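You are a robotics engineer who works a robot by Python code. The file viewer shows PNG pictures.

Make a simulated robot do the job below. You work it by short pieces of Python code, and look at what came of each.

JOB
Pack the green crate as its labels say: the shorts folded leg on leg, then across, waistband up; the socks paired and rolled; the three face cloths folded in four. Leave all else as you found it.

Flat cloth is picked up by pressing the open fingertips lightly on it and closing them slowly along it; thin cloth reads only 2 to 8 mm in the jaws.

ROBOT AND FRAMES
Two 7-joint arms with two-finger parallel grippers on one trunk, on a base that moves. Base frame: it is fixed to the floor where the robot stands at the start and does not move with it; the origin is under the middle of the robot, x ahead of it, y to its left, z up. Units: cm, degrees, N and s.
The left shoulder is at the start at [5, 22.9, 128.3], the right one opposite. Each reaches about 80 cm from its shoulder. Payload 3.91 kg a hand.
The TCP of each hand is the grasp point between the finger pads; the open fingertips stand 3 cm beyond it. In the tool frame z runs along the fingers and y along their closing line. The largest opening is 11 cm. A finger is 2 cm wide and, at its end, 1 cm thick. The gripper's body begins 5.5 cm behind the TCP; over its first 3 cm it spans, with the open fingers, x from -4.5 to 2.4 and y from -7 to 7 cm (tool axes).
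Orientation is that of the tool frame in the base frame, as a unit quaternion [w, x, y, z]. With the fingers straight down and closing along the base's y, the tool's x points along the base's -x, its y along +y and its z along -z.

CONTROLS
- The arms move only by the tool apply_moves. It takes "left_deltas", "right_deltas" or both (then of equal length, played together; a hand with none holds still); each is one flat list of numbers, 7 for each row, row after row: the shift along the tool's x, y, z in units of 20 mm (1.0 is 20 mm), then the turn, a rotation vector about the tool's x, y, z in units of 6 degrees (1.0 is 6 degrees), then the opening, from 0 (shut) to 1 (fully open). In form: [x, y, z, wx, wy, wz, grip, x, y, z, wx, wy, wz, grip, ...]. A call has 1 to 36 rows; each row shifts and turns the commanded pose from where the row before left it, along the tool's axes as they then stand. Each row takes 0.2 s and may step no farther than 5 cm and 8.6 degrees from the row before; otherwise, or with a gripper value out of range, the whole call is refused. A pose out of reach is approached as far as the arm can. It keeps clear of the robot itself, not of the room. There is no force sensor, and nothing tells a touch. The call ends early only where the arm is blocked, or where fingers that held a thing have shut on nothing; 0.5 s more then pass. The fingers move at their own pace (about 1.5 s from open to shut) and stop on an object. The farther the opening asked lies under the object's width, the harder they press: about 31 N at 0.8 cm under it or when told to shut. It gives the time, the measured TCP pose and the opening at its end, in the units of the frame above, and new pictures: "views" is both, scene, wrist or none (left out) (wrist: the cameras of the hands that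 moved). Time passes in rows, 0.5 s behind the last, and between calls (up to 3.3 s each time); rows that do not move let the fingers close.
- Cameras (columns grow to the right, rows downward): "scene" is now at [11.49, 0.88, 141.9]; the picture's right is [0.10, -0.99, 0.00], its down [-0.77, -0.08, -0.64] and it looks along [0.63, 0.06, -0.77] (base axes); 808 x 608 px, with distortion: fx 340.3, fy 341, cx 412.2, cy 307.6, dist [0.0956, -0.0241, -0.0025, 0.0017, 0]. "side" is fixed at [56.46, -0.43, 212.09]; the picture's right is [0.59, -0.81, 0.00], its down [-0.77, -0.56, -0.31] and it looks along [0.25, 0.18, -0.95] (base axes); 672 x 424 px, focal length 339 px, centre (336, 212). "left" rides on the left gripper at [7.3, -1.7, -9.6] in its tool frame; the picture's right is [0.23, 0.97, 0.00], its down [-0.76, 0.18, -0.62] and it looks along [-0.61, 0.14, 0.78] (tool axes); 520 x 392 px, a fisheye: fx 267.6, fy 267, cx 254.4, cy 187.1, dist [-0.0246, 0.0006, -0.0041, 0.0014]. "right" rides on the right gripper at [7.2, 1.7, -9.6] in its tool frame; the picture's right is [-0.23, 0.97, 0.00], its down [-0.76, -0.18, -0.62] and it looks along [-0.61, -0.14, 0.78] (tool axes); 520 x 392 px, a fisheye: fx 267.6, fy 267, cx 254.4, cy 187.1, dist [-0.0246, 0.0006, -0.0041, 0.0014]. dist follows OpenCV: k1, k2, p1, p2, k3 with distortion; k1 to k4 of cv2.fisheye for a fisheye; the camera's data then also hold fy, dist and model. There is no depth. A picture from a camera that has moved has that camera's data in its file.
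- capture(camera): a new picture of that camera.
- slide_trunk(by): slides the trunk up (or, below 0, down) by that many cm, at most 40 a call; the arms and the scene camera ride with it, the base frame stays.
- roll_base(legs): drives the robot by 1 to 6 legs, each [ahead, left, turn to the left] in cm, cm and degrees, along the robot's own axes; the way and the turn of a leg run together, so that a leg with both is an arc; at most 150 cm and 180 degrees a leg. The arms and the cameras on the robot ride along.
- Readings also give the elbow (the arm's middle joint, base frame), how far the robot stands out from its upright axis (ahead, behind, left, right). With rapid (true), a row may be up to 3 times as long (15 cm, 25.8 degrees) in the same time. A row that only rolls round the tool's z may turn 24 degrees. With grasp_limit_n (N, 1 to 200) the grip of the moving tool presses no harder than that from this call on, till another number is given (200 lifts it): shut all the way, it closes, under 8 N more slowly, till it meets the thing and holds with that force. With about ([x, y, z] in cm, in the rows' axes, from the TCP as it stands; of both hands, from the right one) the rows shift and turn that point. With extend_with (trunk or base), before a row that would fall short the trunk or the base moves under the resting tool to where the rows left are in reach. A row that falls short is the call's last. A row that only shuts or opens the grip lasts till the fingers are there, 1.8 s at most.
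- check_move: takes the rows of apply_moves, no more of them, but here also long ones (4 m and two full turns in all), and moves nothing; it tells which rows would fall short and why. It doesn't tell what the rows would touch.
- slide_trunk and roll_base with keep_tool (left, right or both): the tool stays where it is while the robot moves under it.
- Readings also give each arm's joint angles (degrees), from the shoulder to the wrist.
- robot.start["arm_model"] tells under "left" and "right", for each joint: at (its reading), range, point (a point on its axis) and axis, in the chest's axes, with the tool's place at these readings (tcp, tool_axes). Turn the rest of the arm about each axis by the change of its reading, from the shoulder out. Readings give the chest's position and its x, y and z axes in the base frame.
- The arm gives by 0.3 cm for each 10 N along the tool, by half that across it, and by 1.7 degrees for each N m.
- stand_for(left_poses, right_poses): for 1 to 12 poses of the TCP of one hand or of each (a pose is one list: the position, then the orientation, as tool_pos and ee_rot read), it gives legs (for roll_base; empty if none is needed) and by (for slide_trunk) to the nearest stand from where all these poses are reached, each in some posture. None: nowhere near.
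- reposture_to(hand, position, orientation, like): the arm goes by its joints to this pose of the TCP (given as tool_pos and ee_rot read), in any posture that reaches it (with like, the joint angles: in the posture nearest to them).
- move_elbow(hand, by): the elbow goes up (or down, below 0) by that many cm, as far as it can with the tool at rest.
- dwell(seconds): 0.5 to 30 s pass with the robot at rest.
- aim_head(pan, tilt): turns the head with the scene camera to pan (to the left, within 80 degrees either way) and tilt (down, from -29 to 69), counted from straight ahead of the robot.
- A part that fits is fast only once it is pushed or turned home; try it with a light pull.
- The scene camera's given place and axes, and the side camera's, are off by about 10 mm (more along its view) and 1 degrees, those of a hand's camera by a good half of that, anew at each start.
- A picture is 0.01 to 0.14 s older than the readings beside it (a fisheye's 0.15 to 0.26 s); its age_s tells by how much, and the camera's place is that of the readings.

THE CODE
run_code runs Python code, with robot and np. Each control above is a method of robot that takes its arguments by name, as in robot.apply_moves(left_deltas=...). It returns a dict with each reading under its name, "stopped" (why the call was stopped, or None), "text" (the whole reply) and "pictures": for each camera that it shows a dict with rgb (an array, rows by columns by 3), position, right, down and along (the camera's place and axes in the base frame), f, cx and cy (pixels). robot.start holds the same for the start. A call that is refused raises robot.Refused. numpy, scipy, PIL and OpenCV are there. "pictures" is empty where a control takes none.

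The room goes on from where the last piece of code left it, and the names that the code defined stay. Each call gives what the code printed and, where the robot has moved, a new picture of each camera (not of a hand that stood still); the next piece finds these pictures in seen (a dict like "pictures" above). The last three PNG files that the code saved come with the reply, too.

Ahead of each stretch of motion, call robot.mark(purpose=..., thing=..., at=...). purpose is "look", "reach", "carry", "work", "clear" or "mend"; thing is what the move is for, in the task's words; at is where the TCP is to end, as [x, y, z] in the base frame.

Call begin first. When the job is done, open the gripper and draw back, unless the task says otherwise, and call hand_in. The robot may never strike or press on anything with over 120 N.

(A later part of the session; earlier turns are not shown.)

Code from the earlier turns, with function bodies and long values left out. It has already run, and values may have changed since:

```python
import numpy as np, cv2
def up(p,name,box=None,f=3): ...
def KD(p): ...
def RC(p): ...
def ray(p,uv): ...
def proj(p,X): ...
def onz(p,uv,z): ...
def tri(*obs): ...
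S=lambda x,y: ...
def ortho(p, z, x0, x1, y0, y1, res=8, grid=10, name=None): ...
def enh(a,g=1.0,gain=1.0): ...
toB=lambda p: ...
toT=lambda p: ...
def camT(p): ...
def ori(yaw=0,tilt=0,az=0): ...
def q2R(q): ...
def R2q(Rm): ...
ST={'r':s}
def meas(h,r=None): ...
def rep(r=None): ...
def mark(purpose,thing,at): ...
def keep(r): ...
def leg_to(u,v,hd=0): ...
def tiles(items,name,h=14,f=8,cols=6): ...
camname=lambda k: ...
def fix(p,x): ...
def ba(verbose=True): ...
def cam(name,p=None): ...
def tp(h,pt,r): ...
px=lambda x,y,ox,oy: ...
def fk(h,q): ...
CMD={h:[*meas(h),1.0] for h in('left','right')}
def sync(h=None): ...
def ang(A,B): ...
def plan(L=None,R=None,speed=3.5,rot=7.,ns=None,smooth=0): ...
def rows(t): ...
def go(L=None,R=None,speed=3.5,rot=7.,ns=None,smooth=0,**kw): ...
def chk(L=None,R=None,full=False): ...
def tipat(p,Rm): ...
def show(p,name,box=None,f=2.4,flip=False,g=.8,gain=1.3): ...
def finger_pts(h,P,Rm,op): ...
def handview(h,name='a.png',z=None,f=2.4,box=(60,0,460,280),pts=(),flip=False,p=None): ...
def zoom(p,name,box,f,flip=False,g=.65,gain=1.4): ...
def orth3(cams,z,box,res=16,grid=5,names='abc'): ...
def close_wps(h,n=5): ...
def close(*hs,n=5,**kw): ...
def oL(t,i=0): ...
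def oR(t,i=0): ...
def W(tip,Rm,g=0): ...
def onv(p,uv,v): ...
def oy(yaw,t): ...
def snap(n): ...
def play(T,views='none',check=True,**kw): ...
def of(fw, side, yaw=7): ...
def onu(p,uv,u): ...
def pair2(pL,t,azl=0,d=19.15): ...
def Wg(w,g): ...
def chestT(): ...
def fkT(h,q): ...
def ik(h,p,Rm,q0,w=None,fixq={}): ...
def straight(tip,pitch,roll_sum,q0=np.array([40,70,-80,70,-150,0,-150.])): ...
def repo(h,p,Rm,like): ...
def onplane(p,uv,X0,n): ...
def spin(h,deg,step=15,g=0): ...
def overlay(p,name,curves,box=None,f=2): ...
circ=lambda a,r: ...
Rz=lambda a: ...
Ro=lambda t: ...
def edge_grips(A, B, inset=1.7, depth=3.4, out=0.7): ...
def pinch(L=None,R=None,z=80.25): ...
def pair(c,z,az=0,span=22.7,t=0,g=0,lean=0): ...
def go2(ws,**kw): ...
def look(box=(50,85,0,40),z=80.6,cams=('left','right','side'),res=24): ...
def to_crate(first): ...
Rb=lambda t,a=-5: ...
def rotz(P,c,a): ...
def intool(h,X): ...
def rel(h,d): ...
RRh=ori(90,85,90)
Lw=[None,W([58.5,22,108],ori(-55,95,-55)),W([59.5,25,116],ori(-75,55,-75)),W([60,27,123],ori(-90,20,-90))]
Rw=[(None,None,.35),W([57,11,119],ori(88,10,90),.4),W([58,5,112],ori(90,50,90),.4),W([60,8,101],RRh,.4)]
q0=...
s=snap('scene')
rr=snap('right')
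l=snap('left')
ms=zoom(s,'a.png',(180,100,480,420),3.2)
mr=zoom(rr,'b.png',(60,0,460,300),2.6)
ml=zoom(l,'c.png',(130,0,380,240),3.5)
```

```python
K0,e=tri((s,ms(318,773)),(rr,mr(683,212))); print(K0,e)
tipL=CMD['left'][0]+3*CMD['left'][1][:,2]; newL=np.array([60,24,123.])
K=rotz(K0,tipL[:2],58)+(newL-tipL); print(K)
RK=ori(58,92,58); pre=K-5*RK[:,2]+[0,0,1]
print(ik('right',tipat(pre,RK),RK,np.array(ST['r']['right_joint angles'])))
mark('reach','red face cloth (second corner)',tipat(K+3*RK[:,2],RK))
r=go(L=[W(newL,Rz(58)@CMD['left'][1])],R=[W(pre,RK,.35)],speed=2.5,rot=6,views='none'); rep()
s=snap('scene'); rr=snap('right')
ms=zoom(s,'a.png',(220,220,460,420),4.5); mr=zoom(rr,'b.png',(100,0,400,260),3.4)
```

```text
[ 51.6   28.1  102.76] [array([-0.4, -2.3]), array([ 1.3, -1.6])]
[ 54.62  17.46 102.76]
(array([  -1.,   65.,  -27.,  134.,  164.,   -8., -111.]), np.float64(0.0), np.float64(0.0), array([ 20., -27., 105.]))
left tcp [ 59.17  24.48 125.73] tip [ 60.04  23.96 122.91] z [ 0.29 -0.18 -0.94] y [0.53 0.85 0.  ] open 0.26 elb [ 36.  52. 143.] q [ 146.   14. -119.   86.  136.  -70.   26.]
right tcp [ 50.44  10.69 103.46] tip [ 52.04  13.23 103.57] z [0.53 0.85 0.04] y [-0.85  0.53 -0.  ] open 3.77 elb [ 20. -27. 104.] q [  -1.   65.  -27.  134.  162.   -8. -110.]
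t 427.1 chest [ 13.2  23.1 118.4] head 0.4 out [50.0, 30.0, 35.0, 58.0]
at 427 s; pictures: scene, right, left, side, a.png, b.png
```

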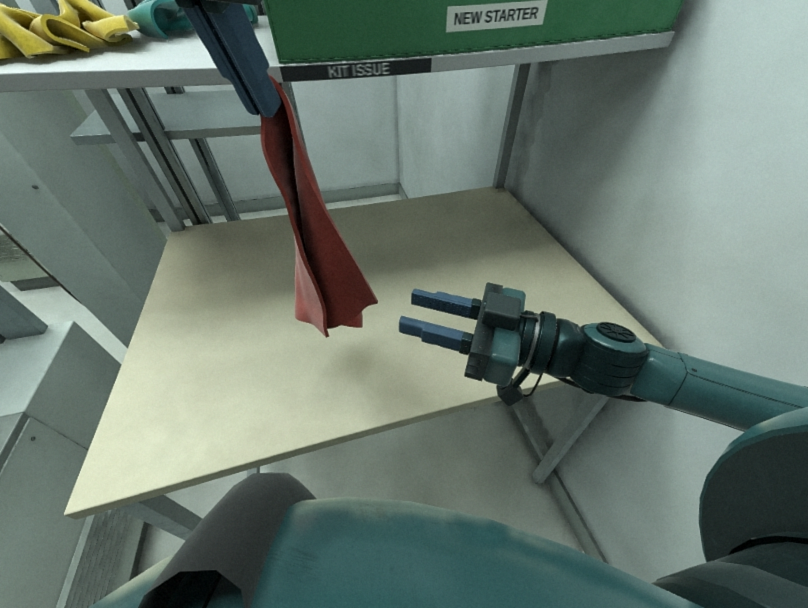

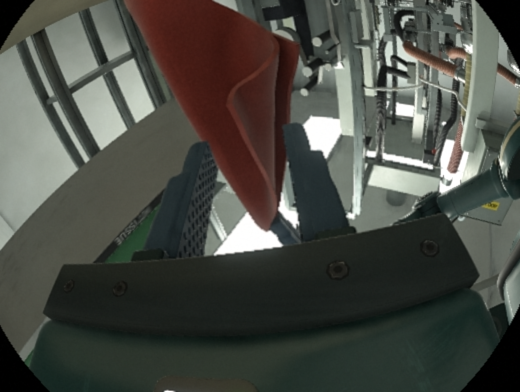

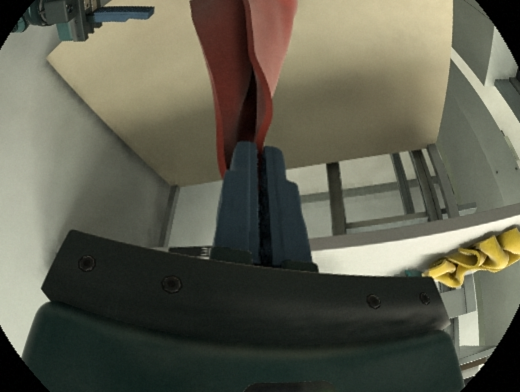

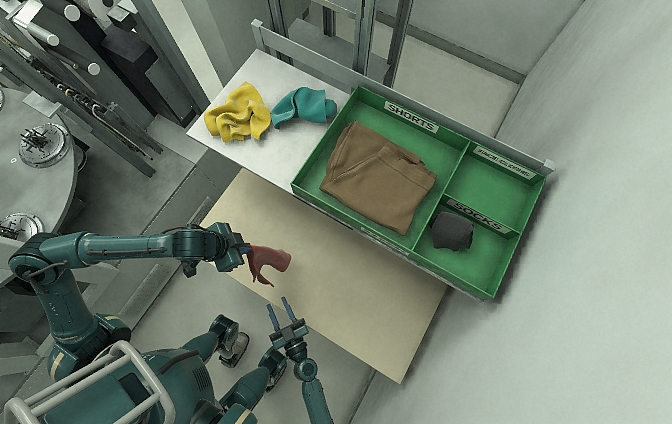

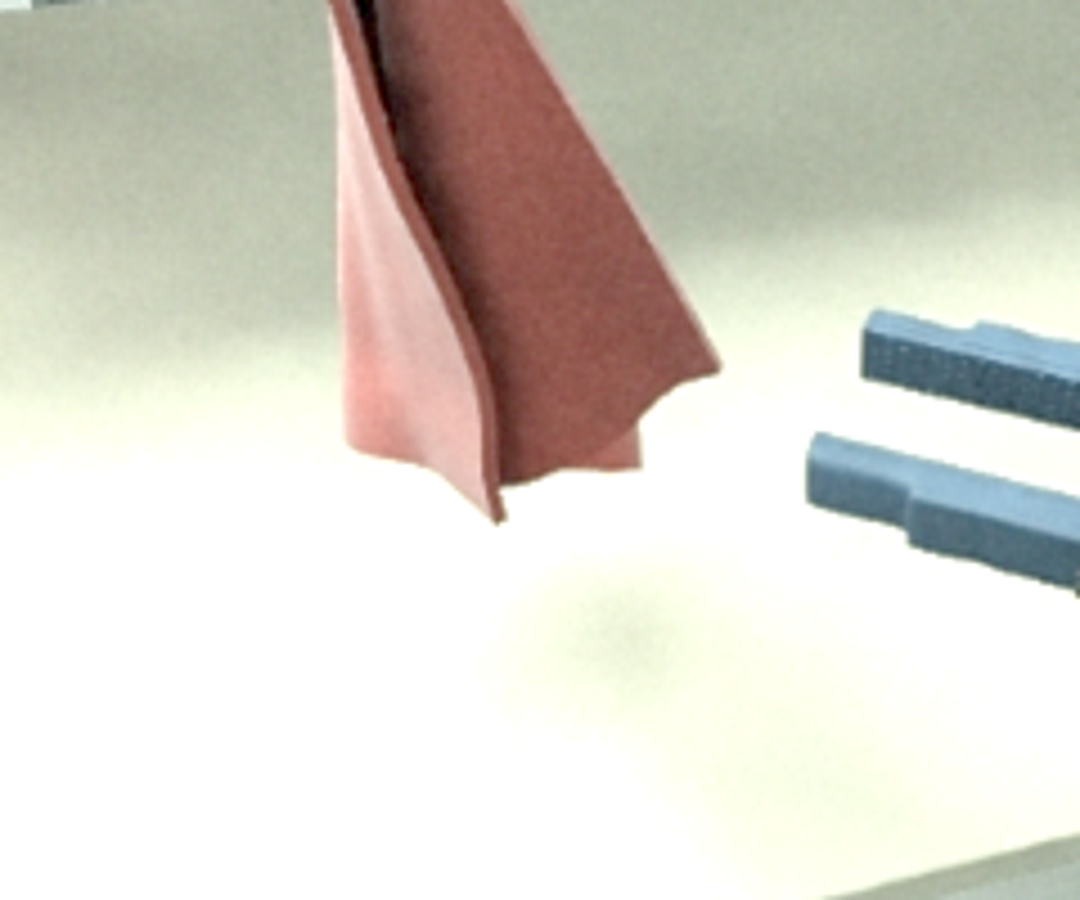

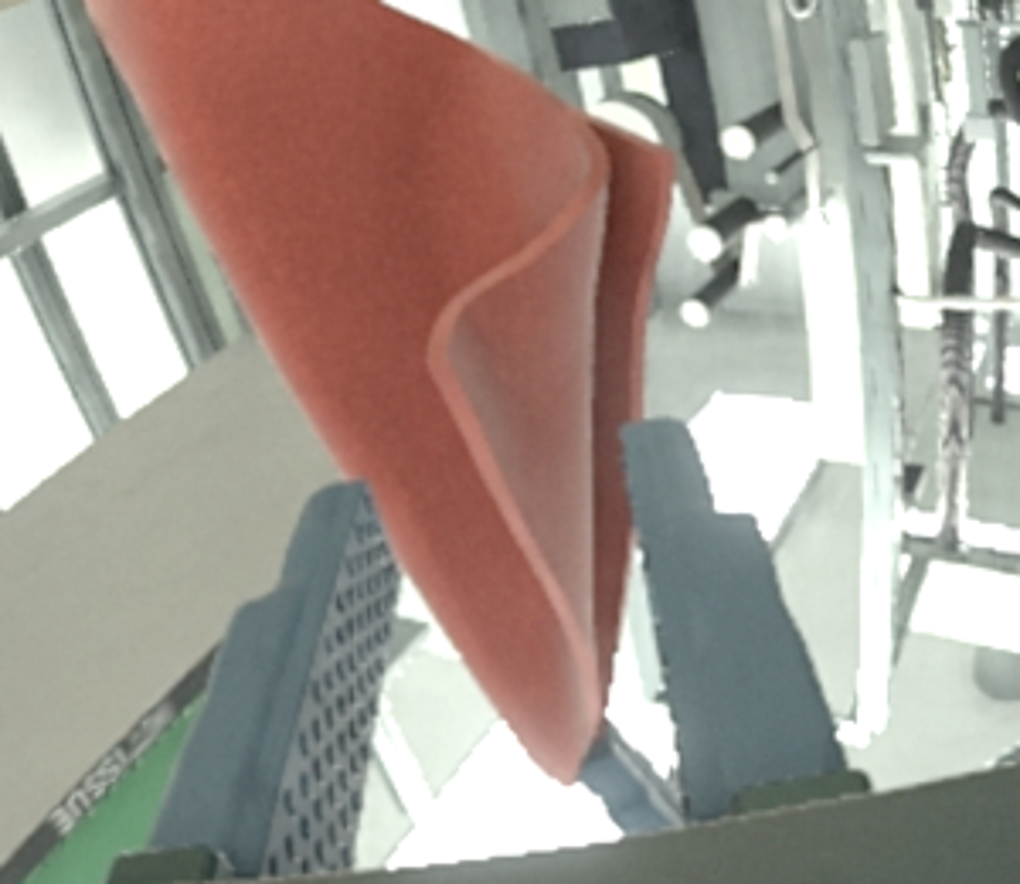

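```python
for nm,a,b in[('corner',(720,370),(436,360)),('bottom1',(675,388),(465,303)),('bottom2',(640,425),(530,258)),('bottom3',(570,468),(603,170)),('long1',(660,250),(505,500)),('long2',(600,145),(560,600))]:
    X,e=tri((s,ms(*a)),(rr,mr(*b))); print(nm,X,e,intool('right',X))
```

```text
corner [ 54.77  15.79 102.43] [array([ 0.4, -0.6]), array([ 0.9, -1.1])] [ 1.28 -0.95  3.58]
bottom1 [ 54.9   17.14 101.9 ] [array([ 0.2, -0.4]), array([ 0.5, -0.7])] [ 1.86 -0.34  4.77]
bottom2 [ 54.07  18.35 101.49] [array([ 0.1, -0.1]), array([ 0.1, -0.1])] [2.28 1.   5.34]
bottom3 [ 53.59  20.6  100.51] [array([-0.6,  1.7]), array([-2.3,  2.3])] [3.32 2.61 6.95]
long1 [ 55.3   17.06 106.62] [array([-0.1,  0.1]), array([-0.2,  0.2])] [-2.85 -0.74  5.09]
long2 [ 55.31  18.12 110.29] [array([ 0.3, -0.3]), array([ 0.3, -0.5])] [-6.49 -0.2   6.13]
at 427 s; pictures: none, as the robot has not moved
```

```python
r=go(R=[(rel('right',[.4,0,6.7]),None,.35),(None,None,0)],speed=[1.6,1],views='none'); rep()
rr=snap('right'); mr=zoom(rr,'b.png',(100,0,400,260),3.4)
if r['right_opening']>.15:
    span=22.0
    wl,wr=pair((56,20),111,0,span,lean=22)
    tl=meas('left')[0]+3*meas('left')[1][:,2]; tr=meas('right')[0]+3*meas('right')[1][:,2]; print(np.linalg.norm(tl-tr))
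    Lw=[W([58,28,117],ori(-60,21,-60)),wl]; Rw=[W([56,12.5,106],ori(75,58,75)),wr]
    mark('work','red face cloth (spread it)',wr[0])
    r=go(L=Lw,R=Rw,speed=2.5,rot=6,smooth=1,views='none'); rep()
s=snap('scene'); ms=zoom(s,'a.png',(180,100,600,450),2.5)
```

```text
left tcp [ 59.17  24.49 125.73] tip [ 60.04  23.96 122.91] z [ 0.29 -0.18 -0.94] y [0.53 0.85 0.  ] open 0.26 elb [ 36.  52. 143.] q [ 146.   14. -119.   86.  136.  -70.   26.]
right tcp [ 53.95  16.37 103.31] tip [ 55.52  18.93 103.41] z [0.52 0.85 0.03] y [-0.85  0.52 -0.  ] open 0.29 elb [ 28. -25. 103.] q [ 27.  58. -54. 129. 143.   2. -89.]
t 432.6 chest [ 13.2  23.1 118.4] head 0.4 out [50.0, 30.0, 35.0, 55.0]
20.638469672584446
left tcp [ 56.03  32.14 113.71] tip [ 56.02  31.02 110.92] z [-0.   -0.37 -0.93] y [ 1. -0. -0.] open 0.26 elb [ 39.  64. 133.] q [ 126.   38. -112.  104.  130.  -67.  -34.]
right tcp [ 56.02   7.88 113.76] tip [ 56.01   9.   110.98] z [-0.    0.37 -0.93] y [-1. -0.  0.] open 0.29 elb [ 36. -22. 131.] q [ 126.   49. -112.  106.  127.  -73.  -39.]
t 436.1 chest [ 13.2  23.1 118.4] head 0.4 out [49.0, 30.0, 47.0, 52.0]
at 436 s; pictures: scene, right, left, side, b.png, a.png
```

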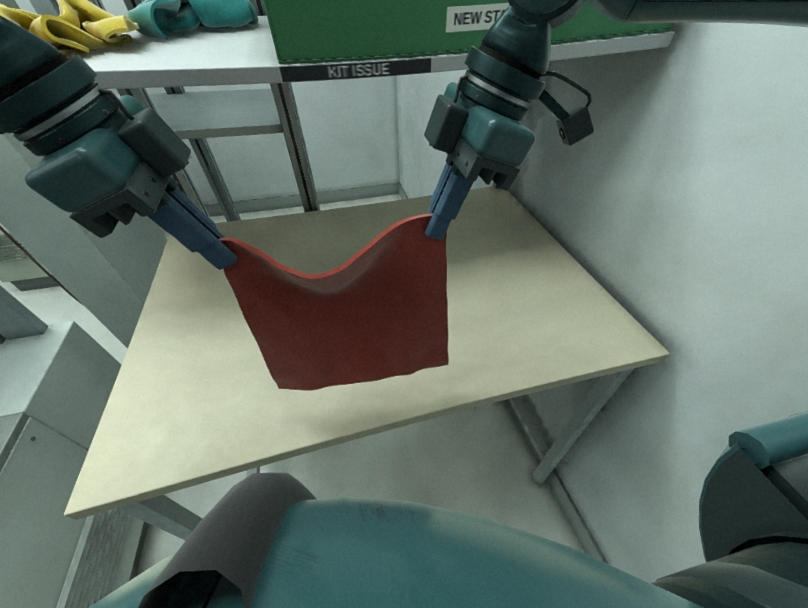

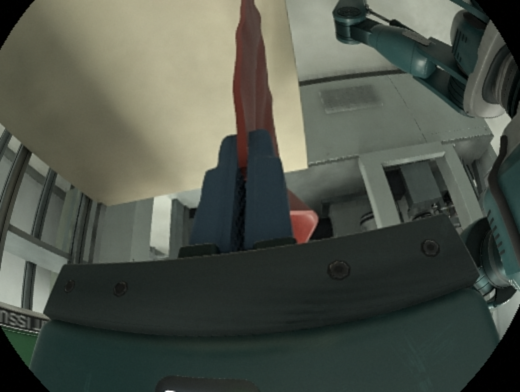

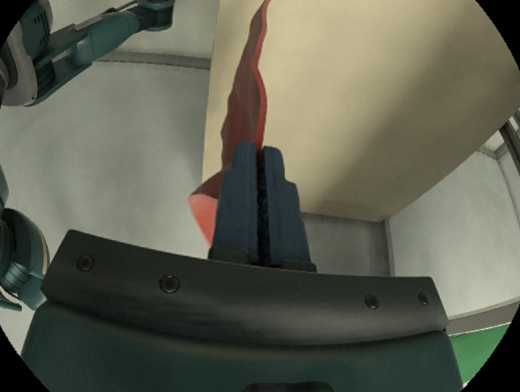

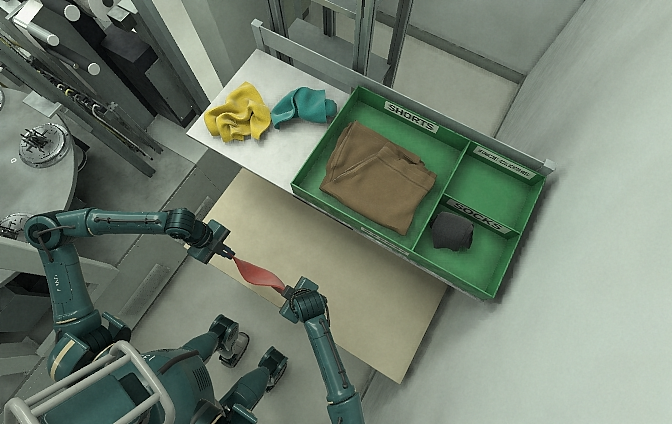

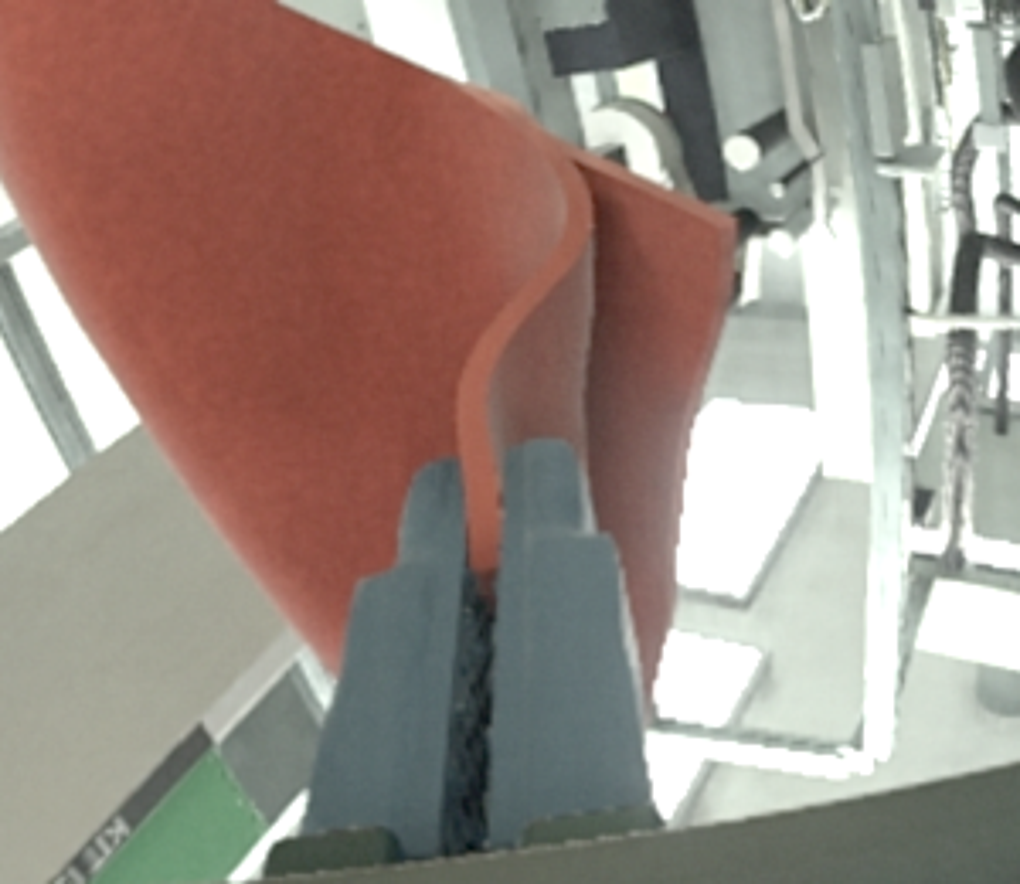

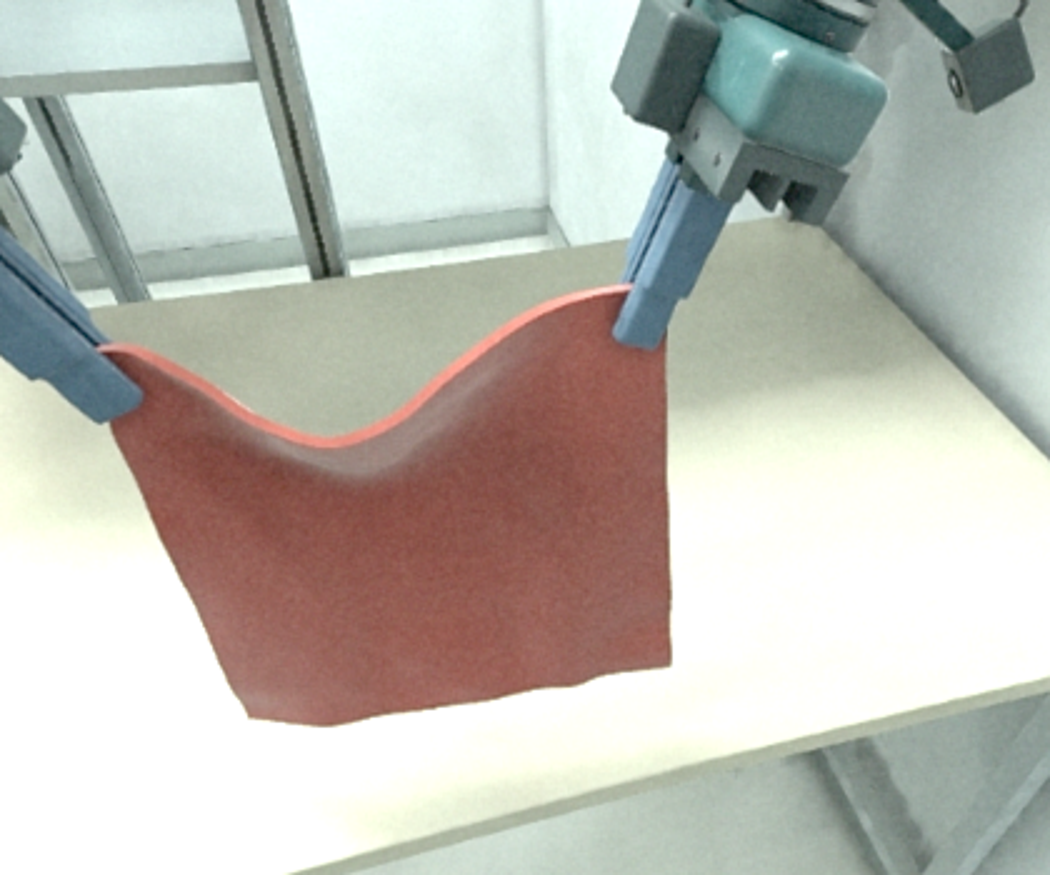

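```python
span=24.3; vc=20; LN=18
mark('work','red face cloth (first fold)',[66,20,95])
r=go2([pair((53,vc),106,0,span,lean=LN),pair((58.5,vc),100.5,0,span,lean=LN),pair((66.3,vc),92,0,span,lean=LN)],speed=[1.8,1.8,2],smooth=1); rep()
cs=look(box=(42,77,0,40),cams=('left','right','scene'))
```

```text
left tcp [66.32 33.18 94.75] tip [66.33 32.24 91.9 ] z [ 0.   -0.31 -0.95] y [1. 0. 0.] open 0.26 elb [ 46.  59. 124.] q [ 102.   27. -120.   81.  121.  -55.  -49.]
right tcp [66.35  6.96 94.84] tip [66.35  7.89 91.99] z [ 0.    0.31 -0.95] y [-1.  0. -0.] open 0.29 elb [ 44. -17. 123.] q [ 102.   36. -119.   83.  119.  -58.  -55.]
t 440.4 chest [ 13.2  23.1 118.4] head 0.4 out [59.0, 30.0, 42.0, 47.0]
at 441 s; pictures: scene, right, left, side, a.png, b.png, c.png
```

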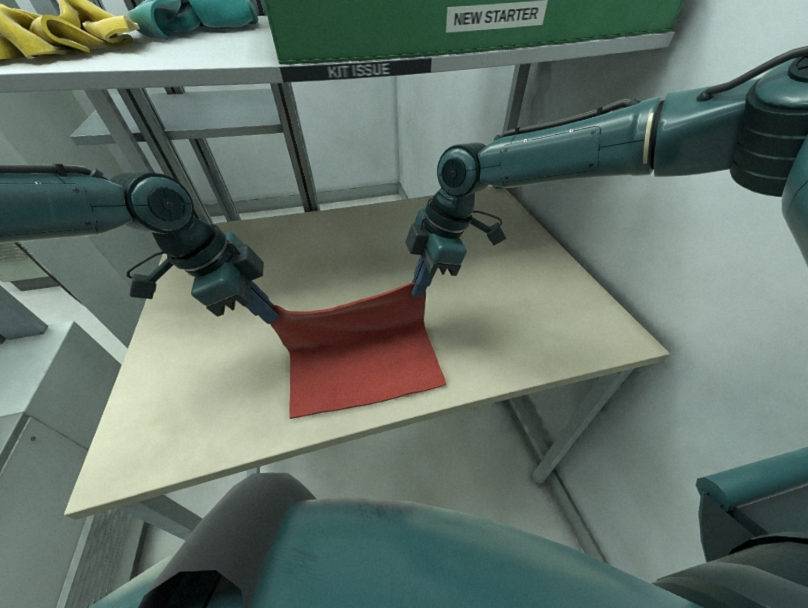

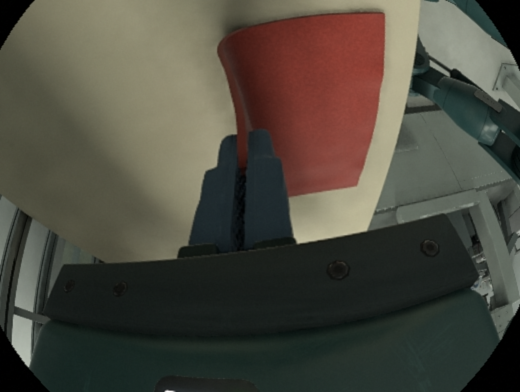

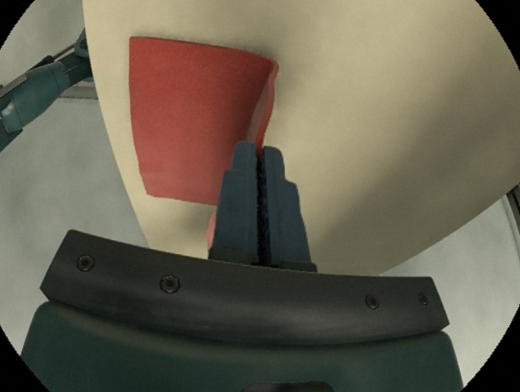

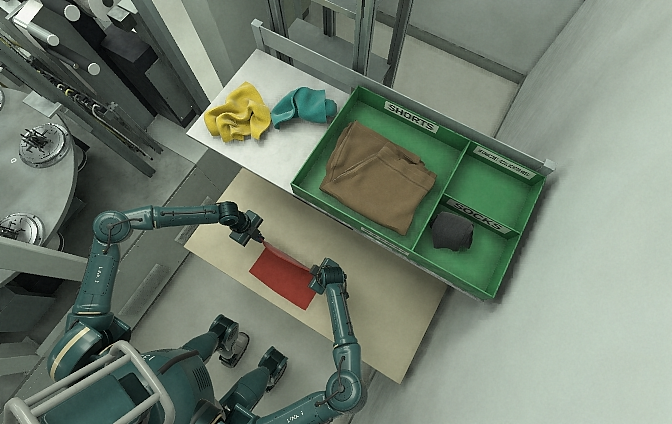

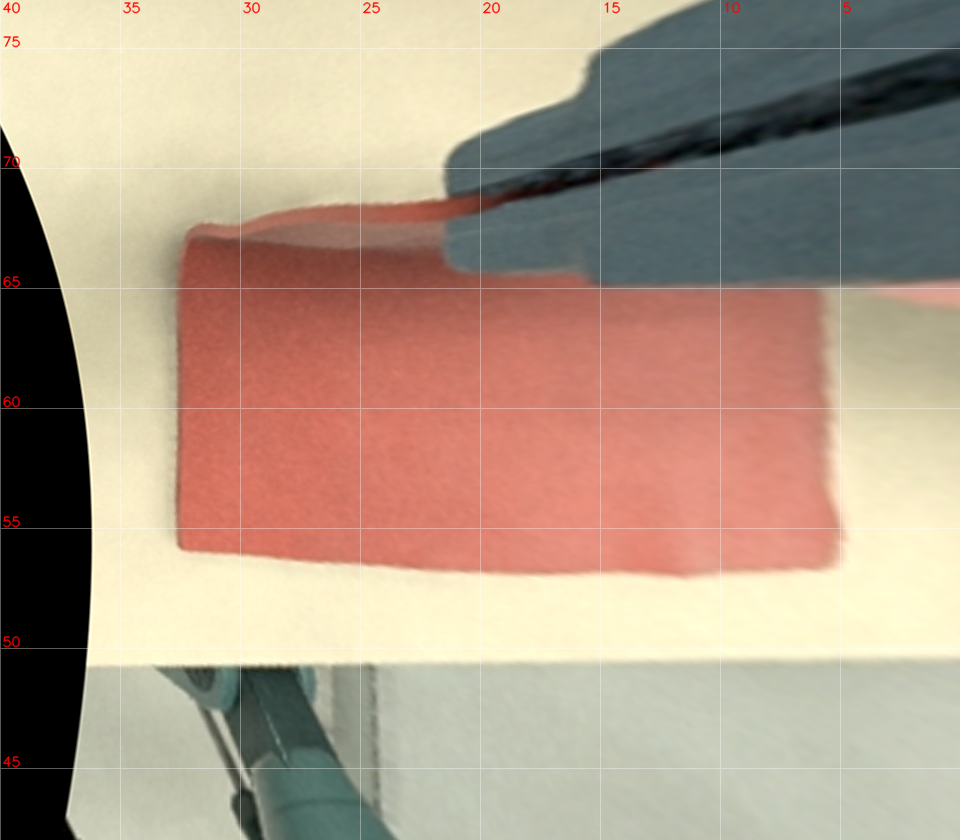

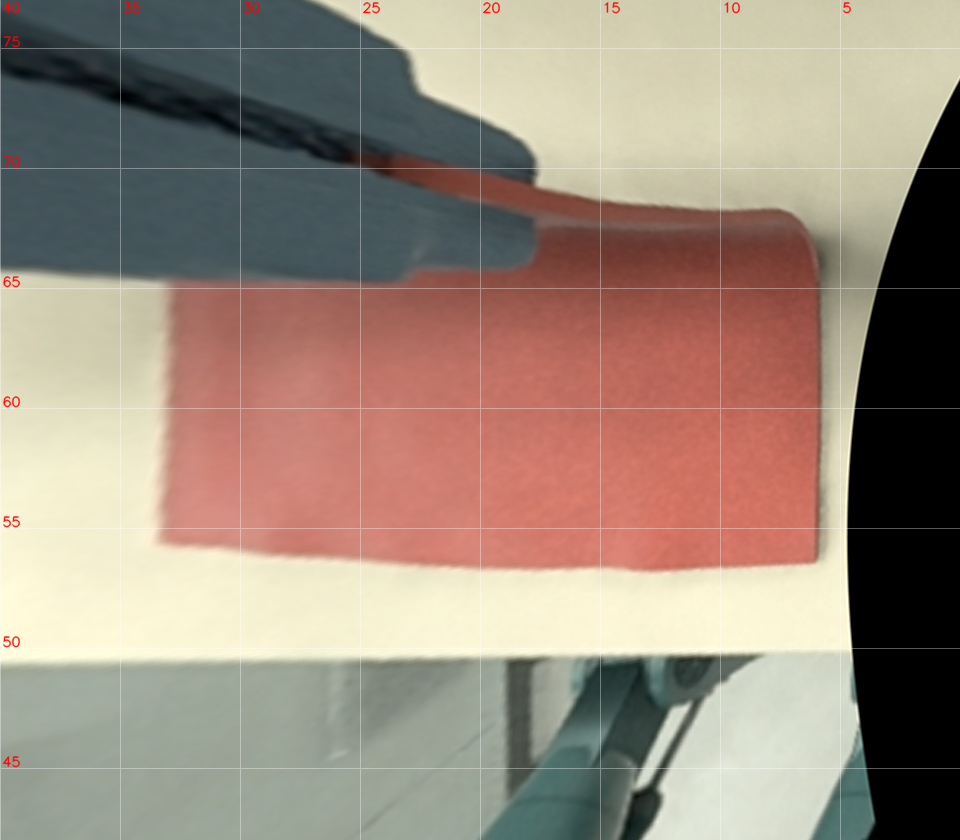

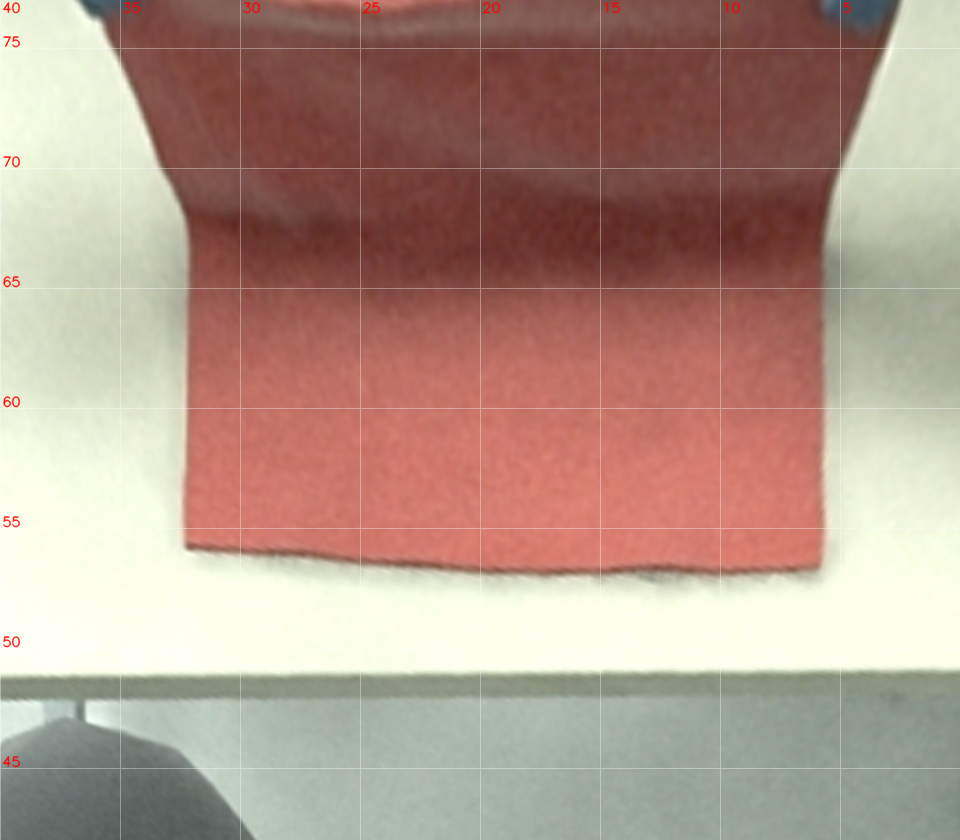

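```python
vc=19.3; span=24.5
mark('work','red face cloth (first fold)',[56,19.3,85])
r=go2([pair((62.5,19.7),90.3,0,span,t=10,lean=LN),pair((58.3,vc),86.5,0,span,t=20,lean=LN),pair((56.1,vc),82.3,0,span,t=26,lean=LN)],speed=[1.8,1.6,1.4],smooth=1); rep()
cs=look(box=(42,77,0,40),cams=('left','right','scene'))
```

```text
left tcp [54.88 32.53 84.81] tip [56.14 31.62 82.24] z [ 0.42 -0.3  -0.86] y [0.9  0.   0.44] open 0.26 elb [ 43.  64. 116.] q [  87.   38. -123.  119.   36.  -45.   13.]
right tcp [54.94  6.11 84.84] tip [56.19  7.04 82.28] z [ 0.42  0.31 -0.85] y [-0.9  -0.   -0.44] open 0.29 elb [ 38. -24. 116.] q [  86.   55. -122.  121.   38.  -39.   -2.]
t 443.4 chest [ 13.2  23.1 118.4] head 0.4 out [45.0, 30.0, 48.0, 54.0]
at 443 s; pictures: scene, right, left, side, a.png, b.png, c.png
```

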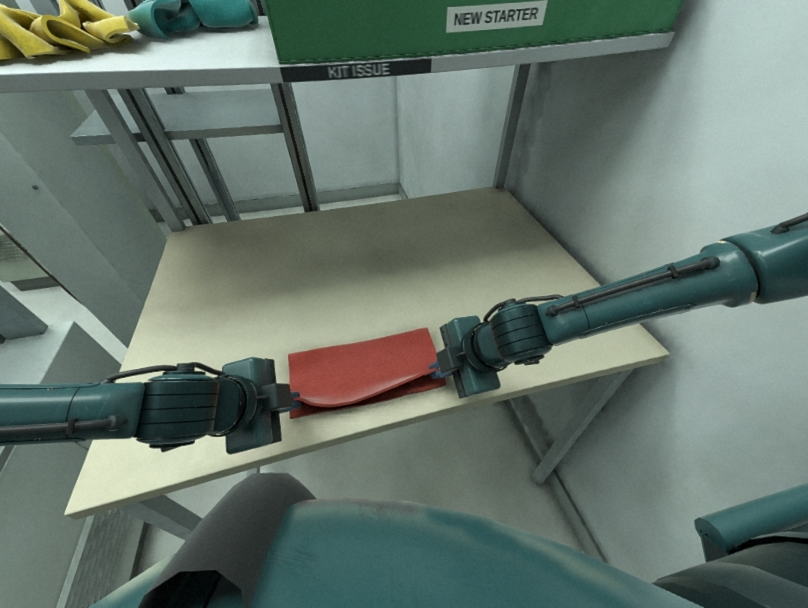

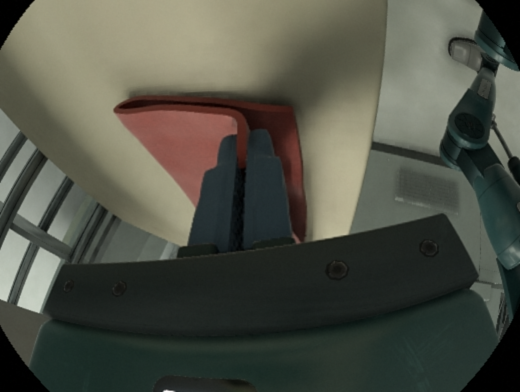

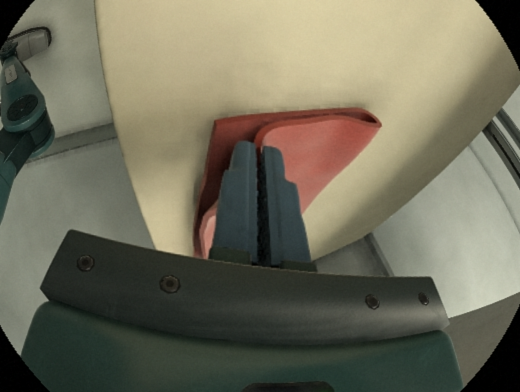

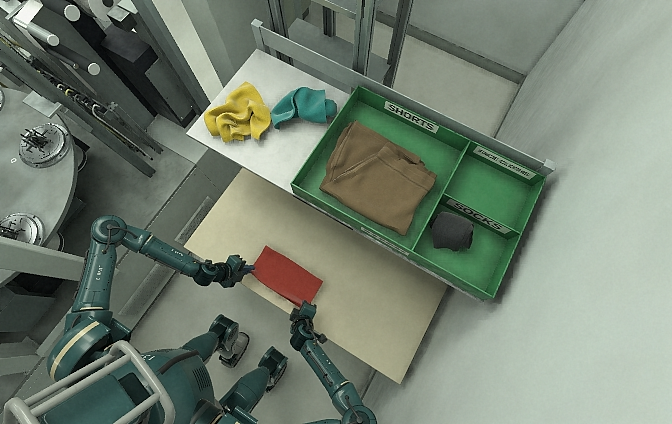

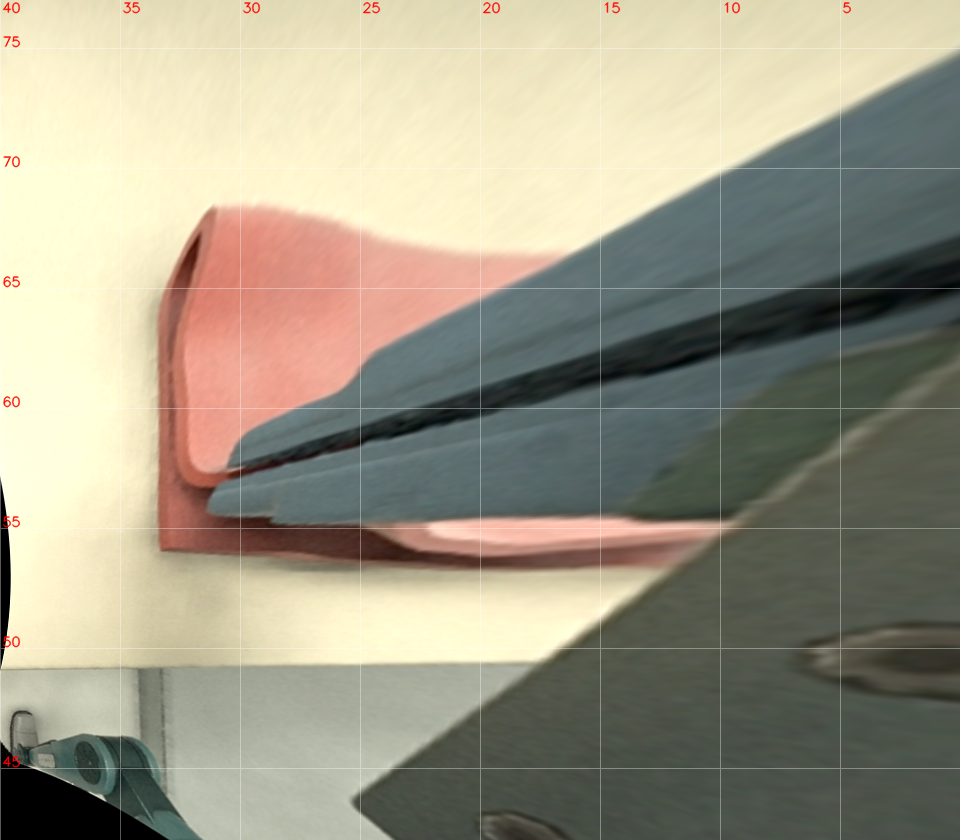

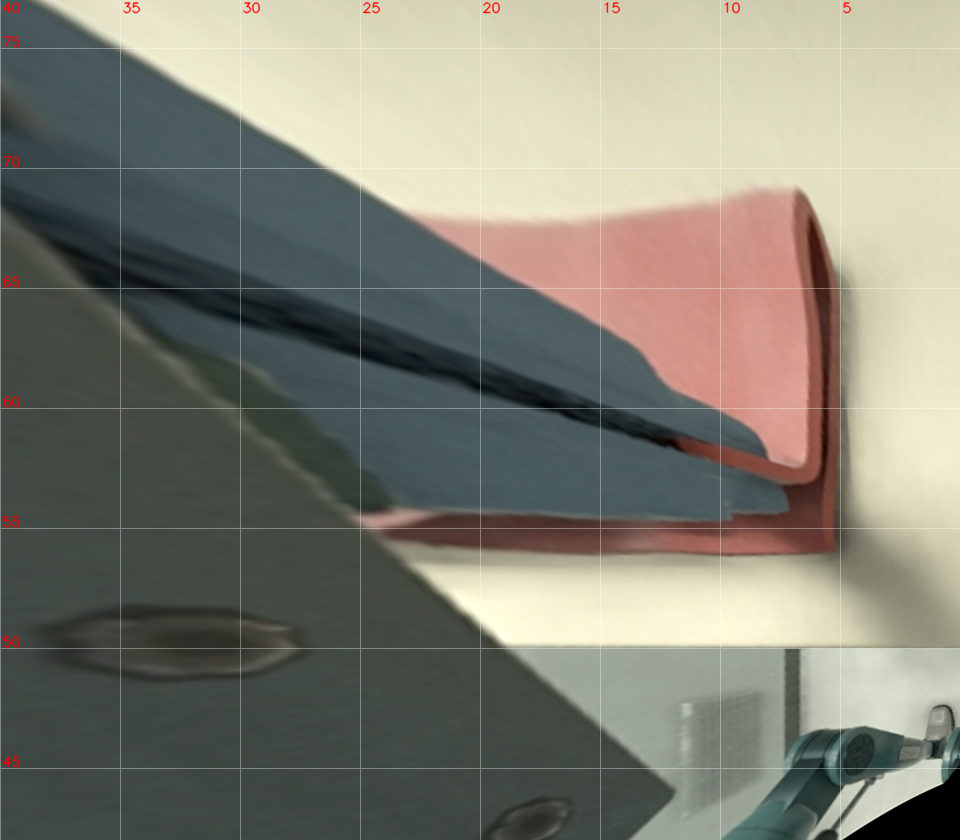

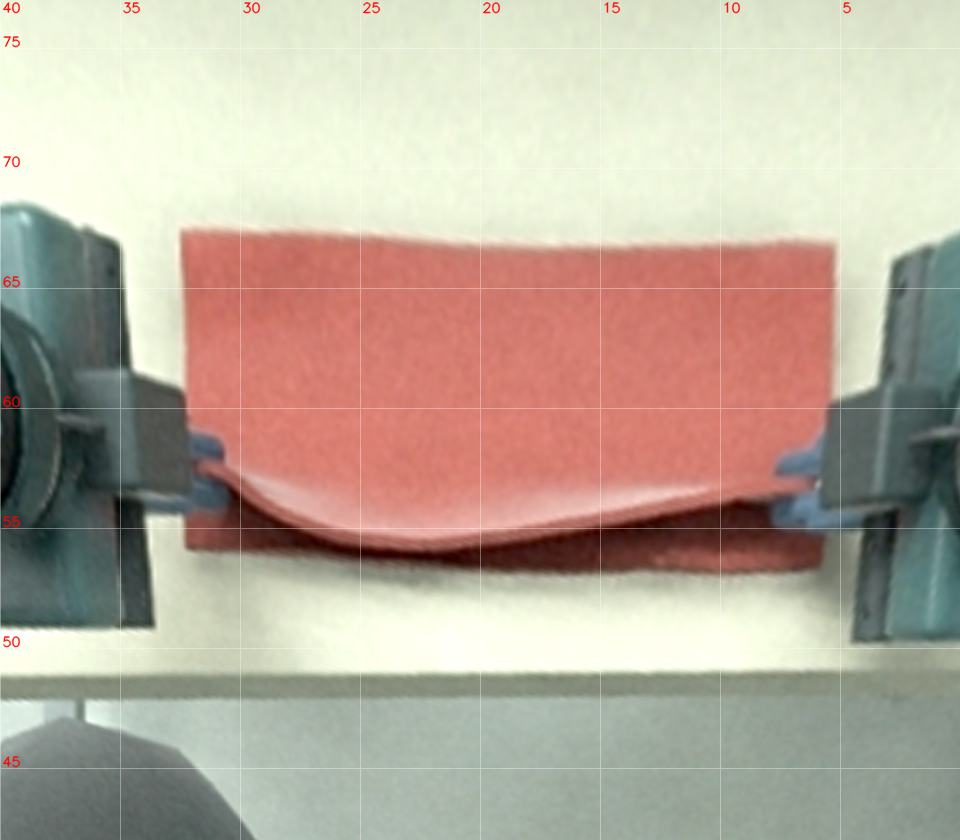

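```python
mark('clear','red face cloth',[55,19.3,90])
r=go2([pair((56.6,vc),82.1,0,span,t=26,lean=LN),pair((55.9,vc),82.1,0,span,t=26,lean=LN,g=.25),pair((54.8,vc),83.2,0,span+4,t=26,lean=LN,g=.3),pair((55,vc),88,0,span+10,t=20,lean=12,g=.4)],speed=[1,.35,1,2.5]); rep()
cs=look(box=(42,77,0,40),cams=('left','right','scene'),z=80.8)
```

```text
left tcp [54.06 37.23 90.76] tip [55.06 36.6  88.  ] z [ 0.33 -0.21 -0.92] y [0.94 0.   0.34] open 4.44 elb [ 41.  67. 122.] q [ 102.   45. -126.  125.   59.  -49.   -0.]
right tcp [54.03  1.39 90.79] tip [55.05  2.02 88.04] z [ 0.34  0.21 -0.92] y [-0.94 -0.   -0.34] open 4.35 elb [ 34. -27. 120.] q [ 100.   63. -123.  126.   62.  -49.  -19.]
t 445.7 chest [ 13.2  23.1 118.4] head 0.4 out [46.0, 30.0, 50.0, 57.0]
at 446 s; pictures: scene, right, left, side, a.png, b.png, c.png
```

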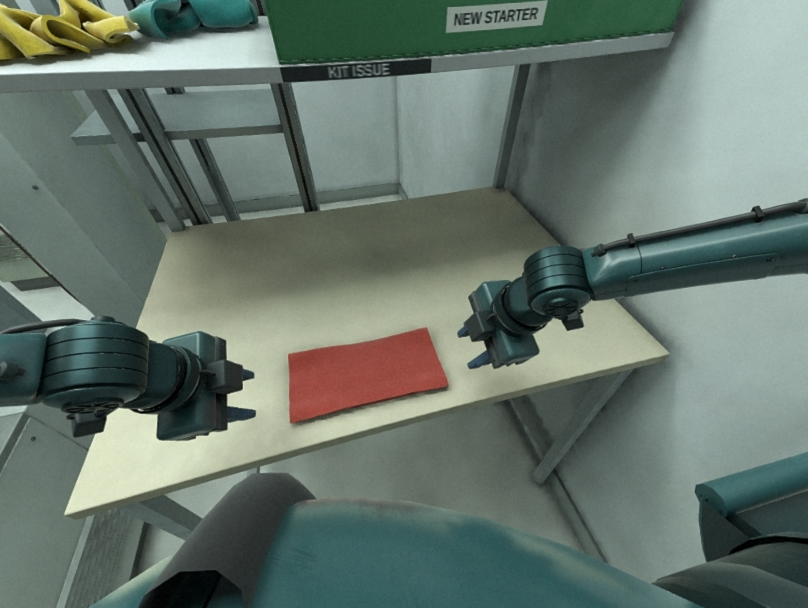

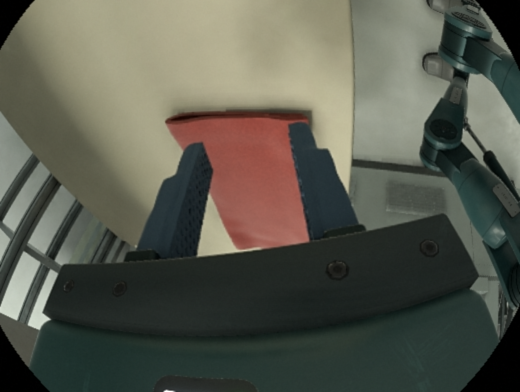

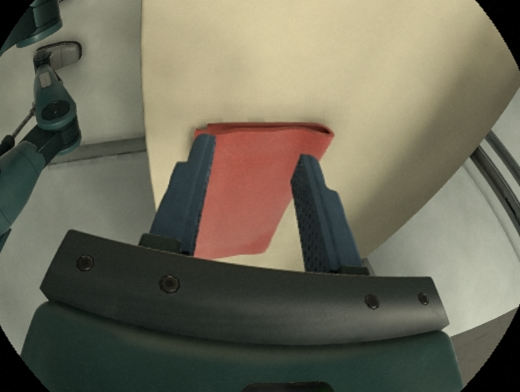

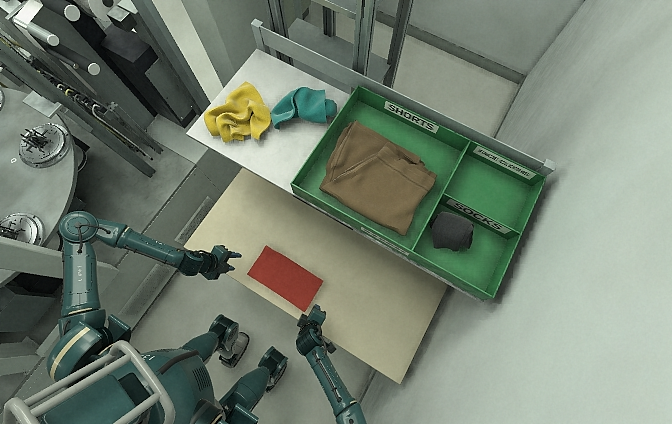

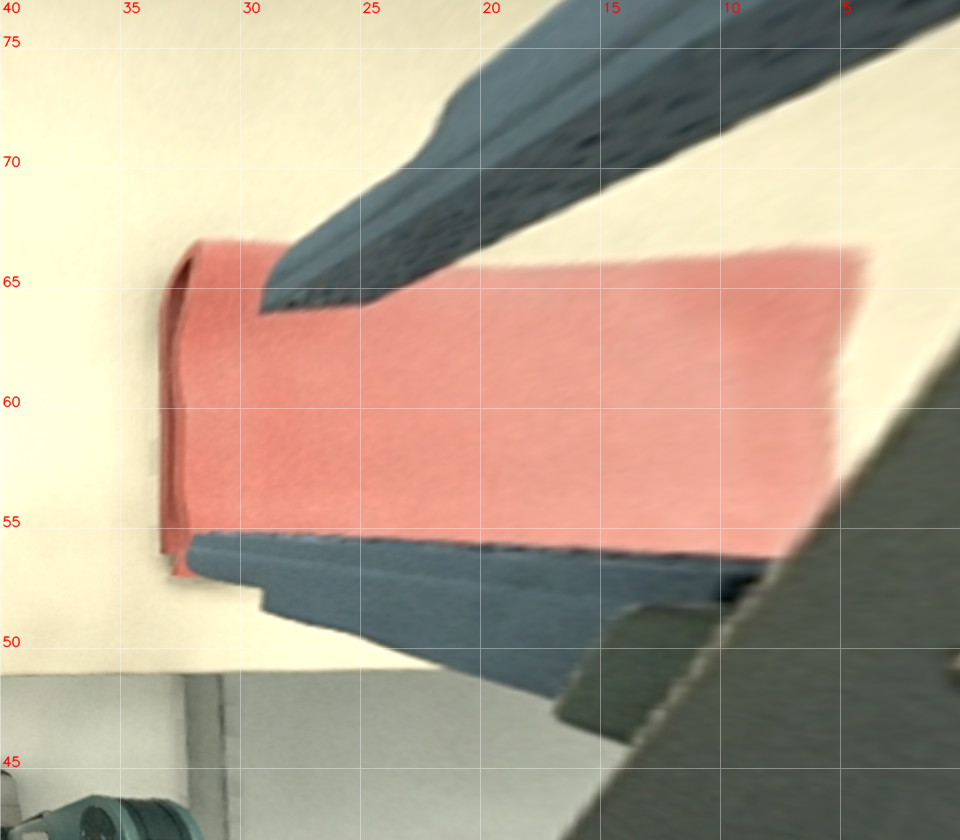

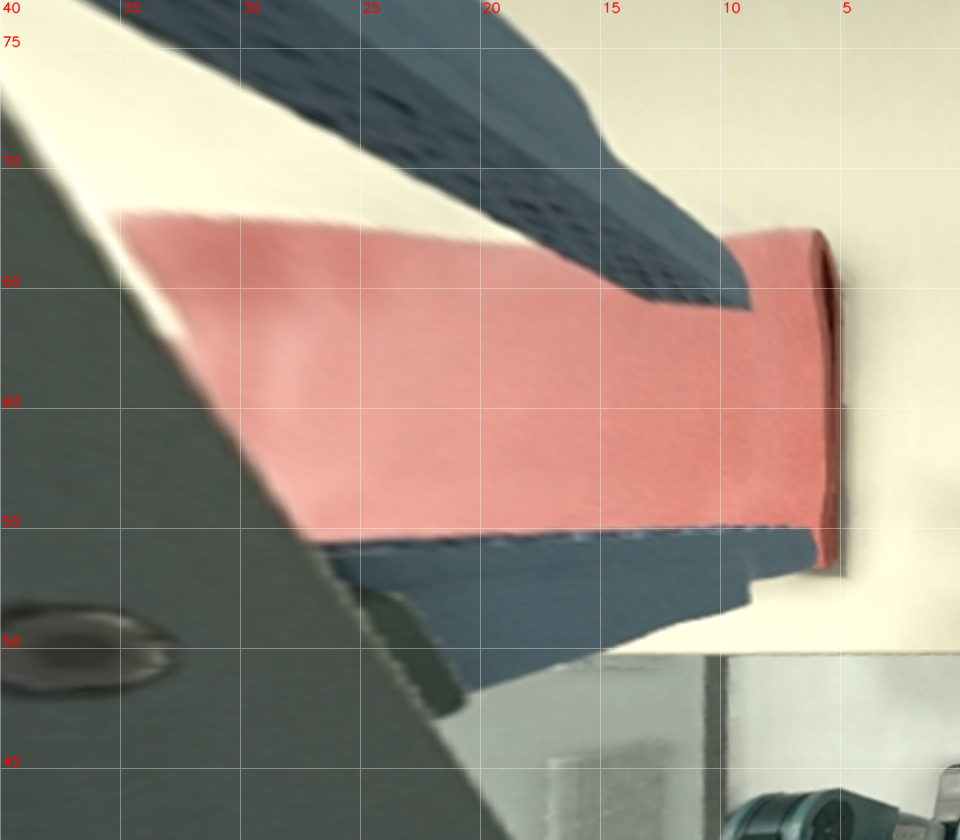

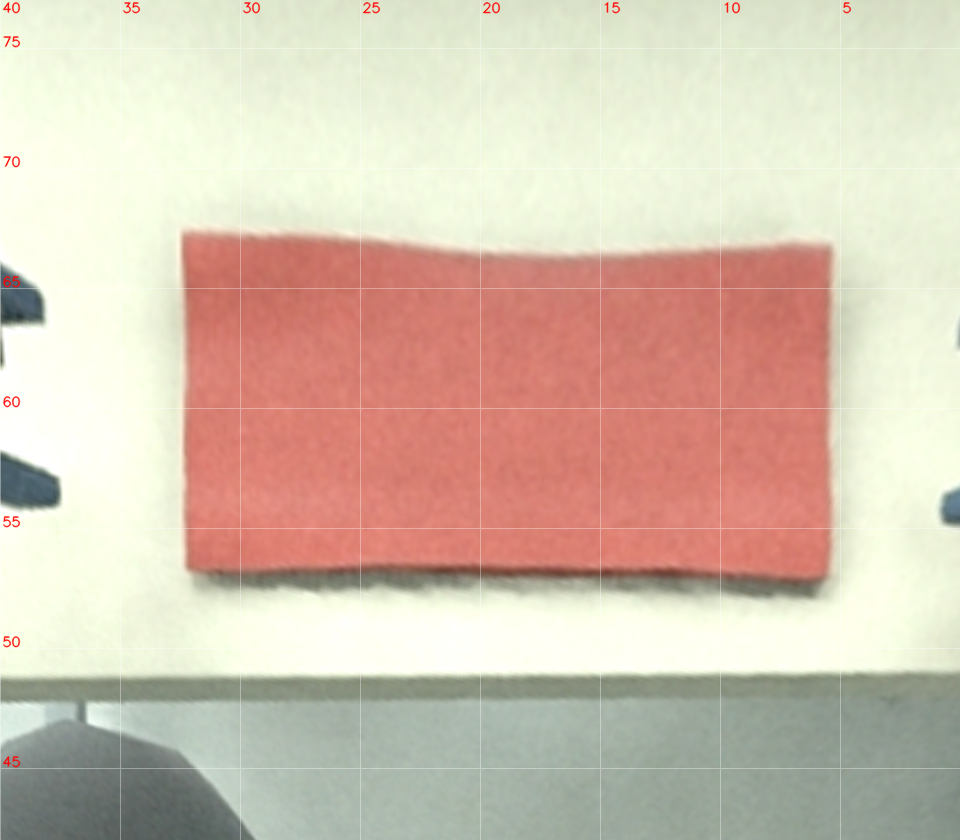

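```python
rep()
```

```text
left tcp [54.06 37.23 90.76] tip [55.06 36.6  88.  ] z [ 0.33 -0.21 -0.92] y [0.94 0.   0.34] open 4.44 elb [ 41.  67. 122.] q [ 102.   45. -126.  125.   59.  -49.   -0.]
right tcp [54.03  1.39 90.79] tip [55.05  2.02 88.04] z [ 0.34  0.21 -0.92] y [-0.94 -0.   -0.34] open 4.35 elb [ 34. -27. 120.] q [ 100.   63. -123.  126.   62.  -49.  -19.]
t 445.7 chest [ 13.2  23.1 118.4] head 0.4 out [46.0, 30.0, 50.0, 57.0]
at 446 s; pictures: none, as the robot has not moved
```

```python
sc=snap('scene'); sd=snap('side')
show(sc,'a.png',(0,0,808,608),1.6)
show(sd,'b.png',(0,0,672,424),2)
orth3([sc],80.9,(45,80,-5,45),res=24,names='c')
```

```text
at 446 s; pictures: a.png, b.png, c.png
```

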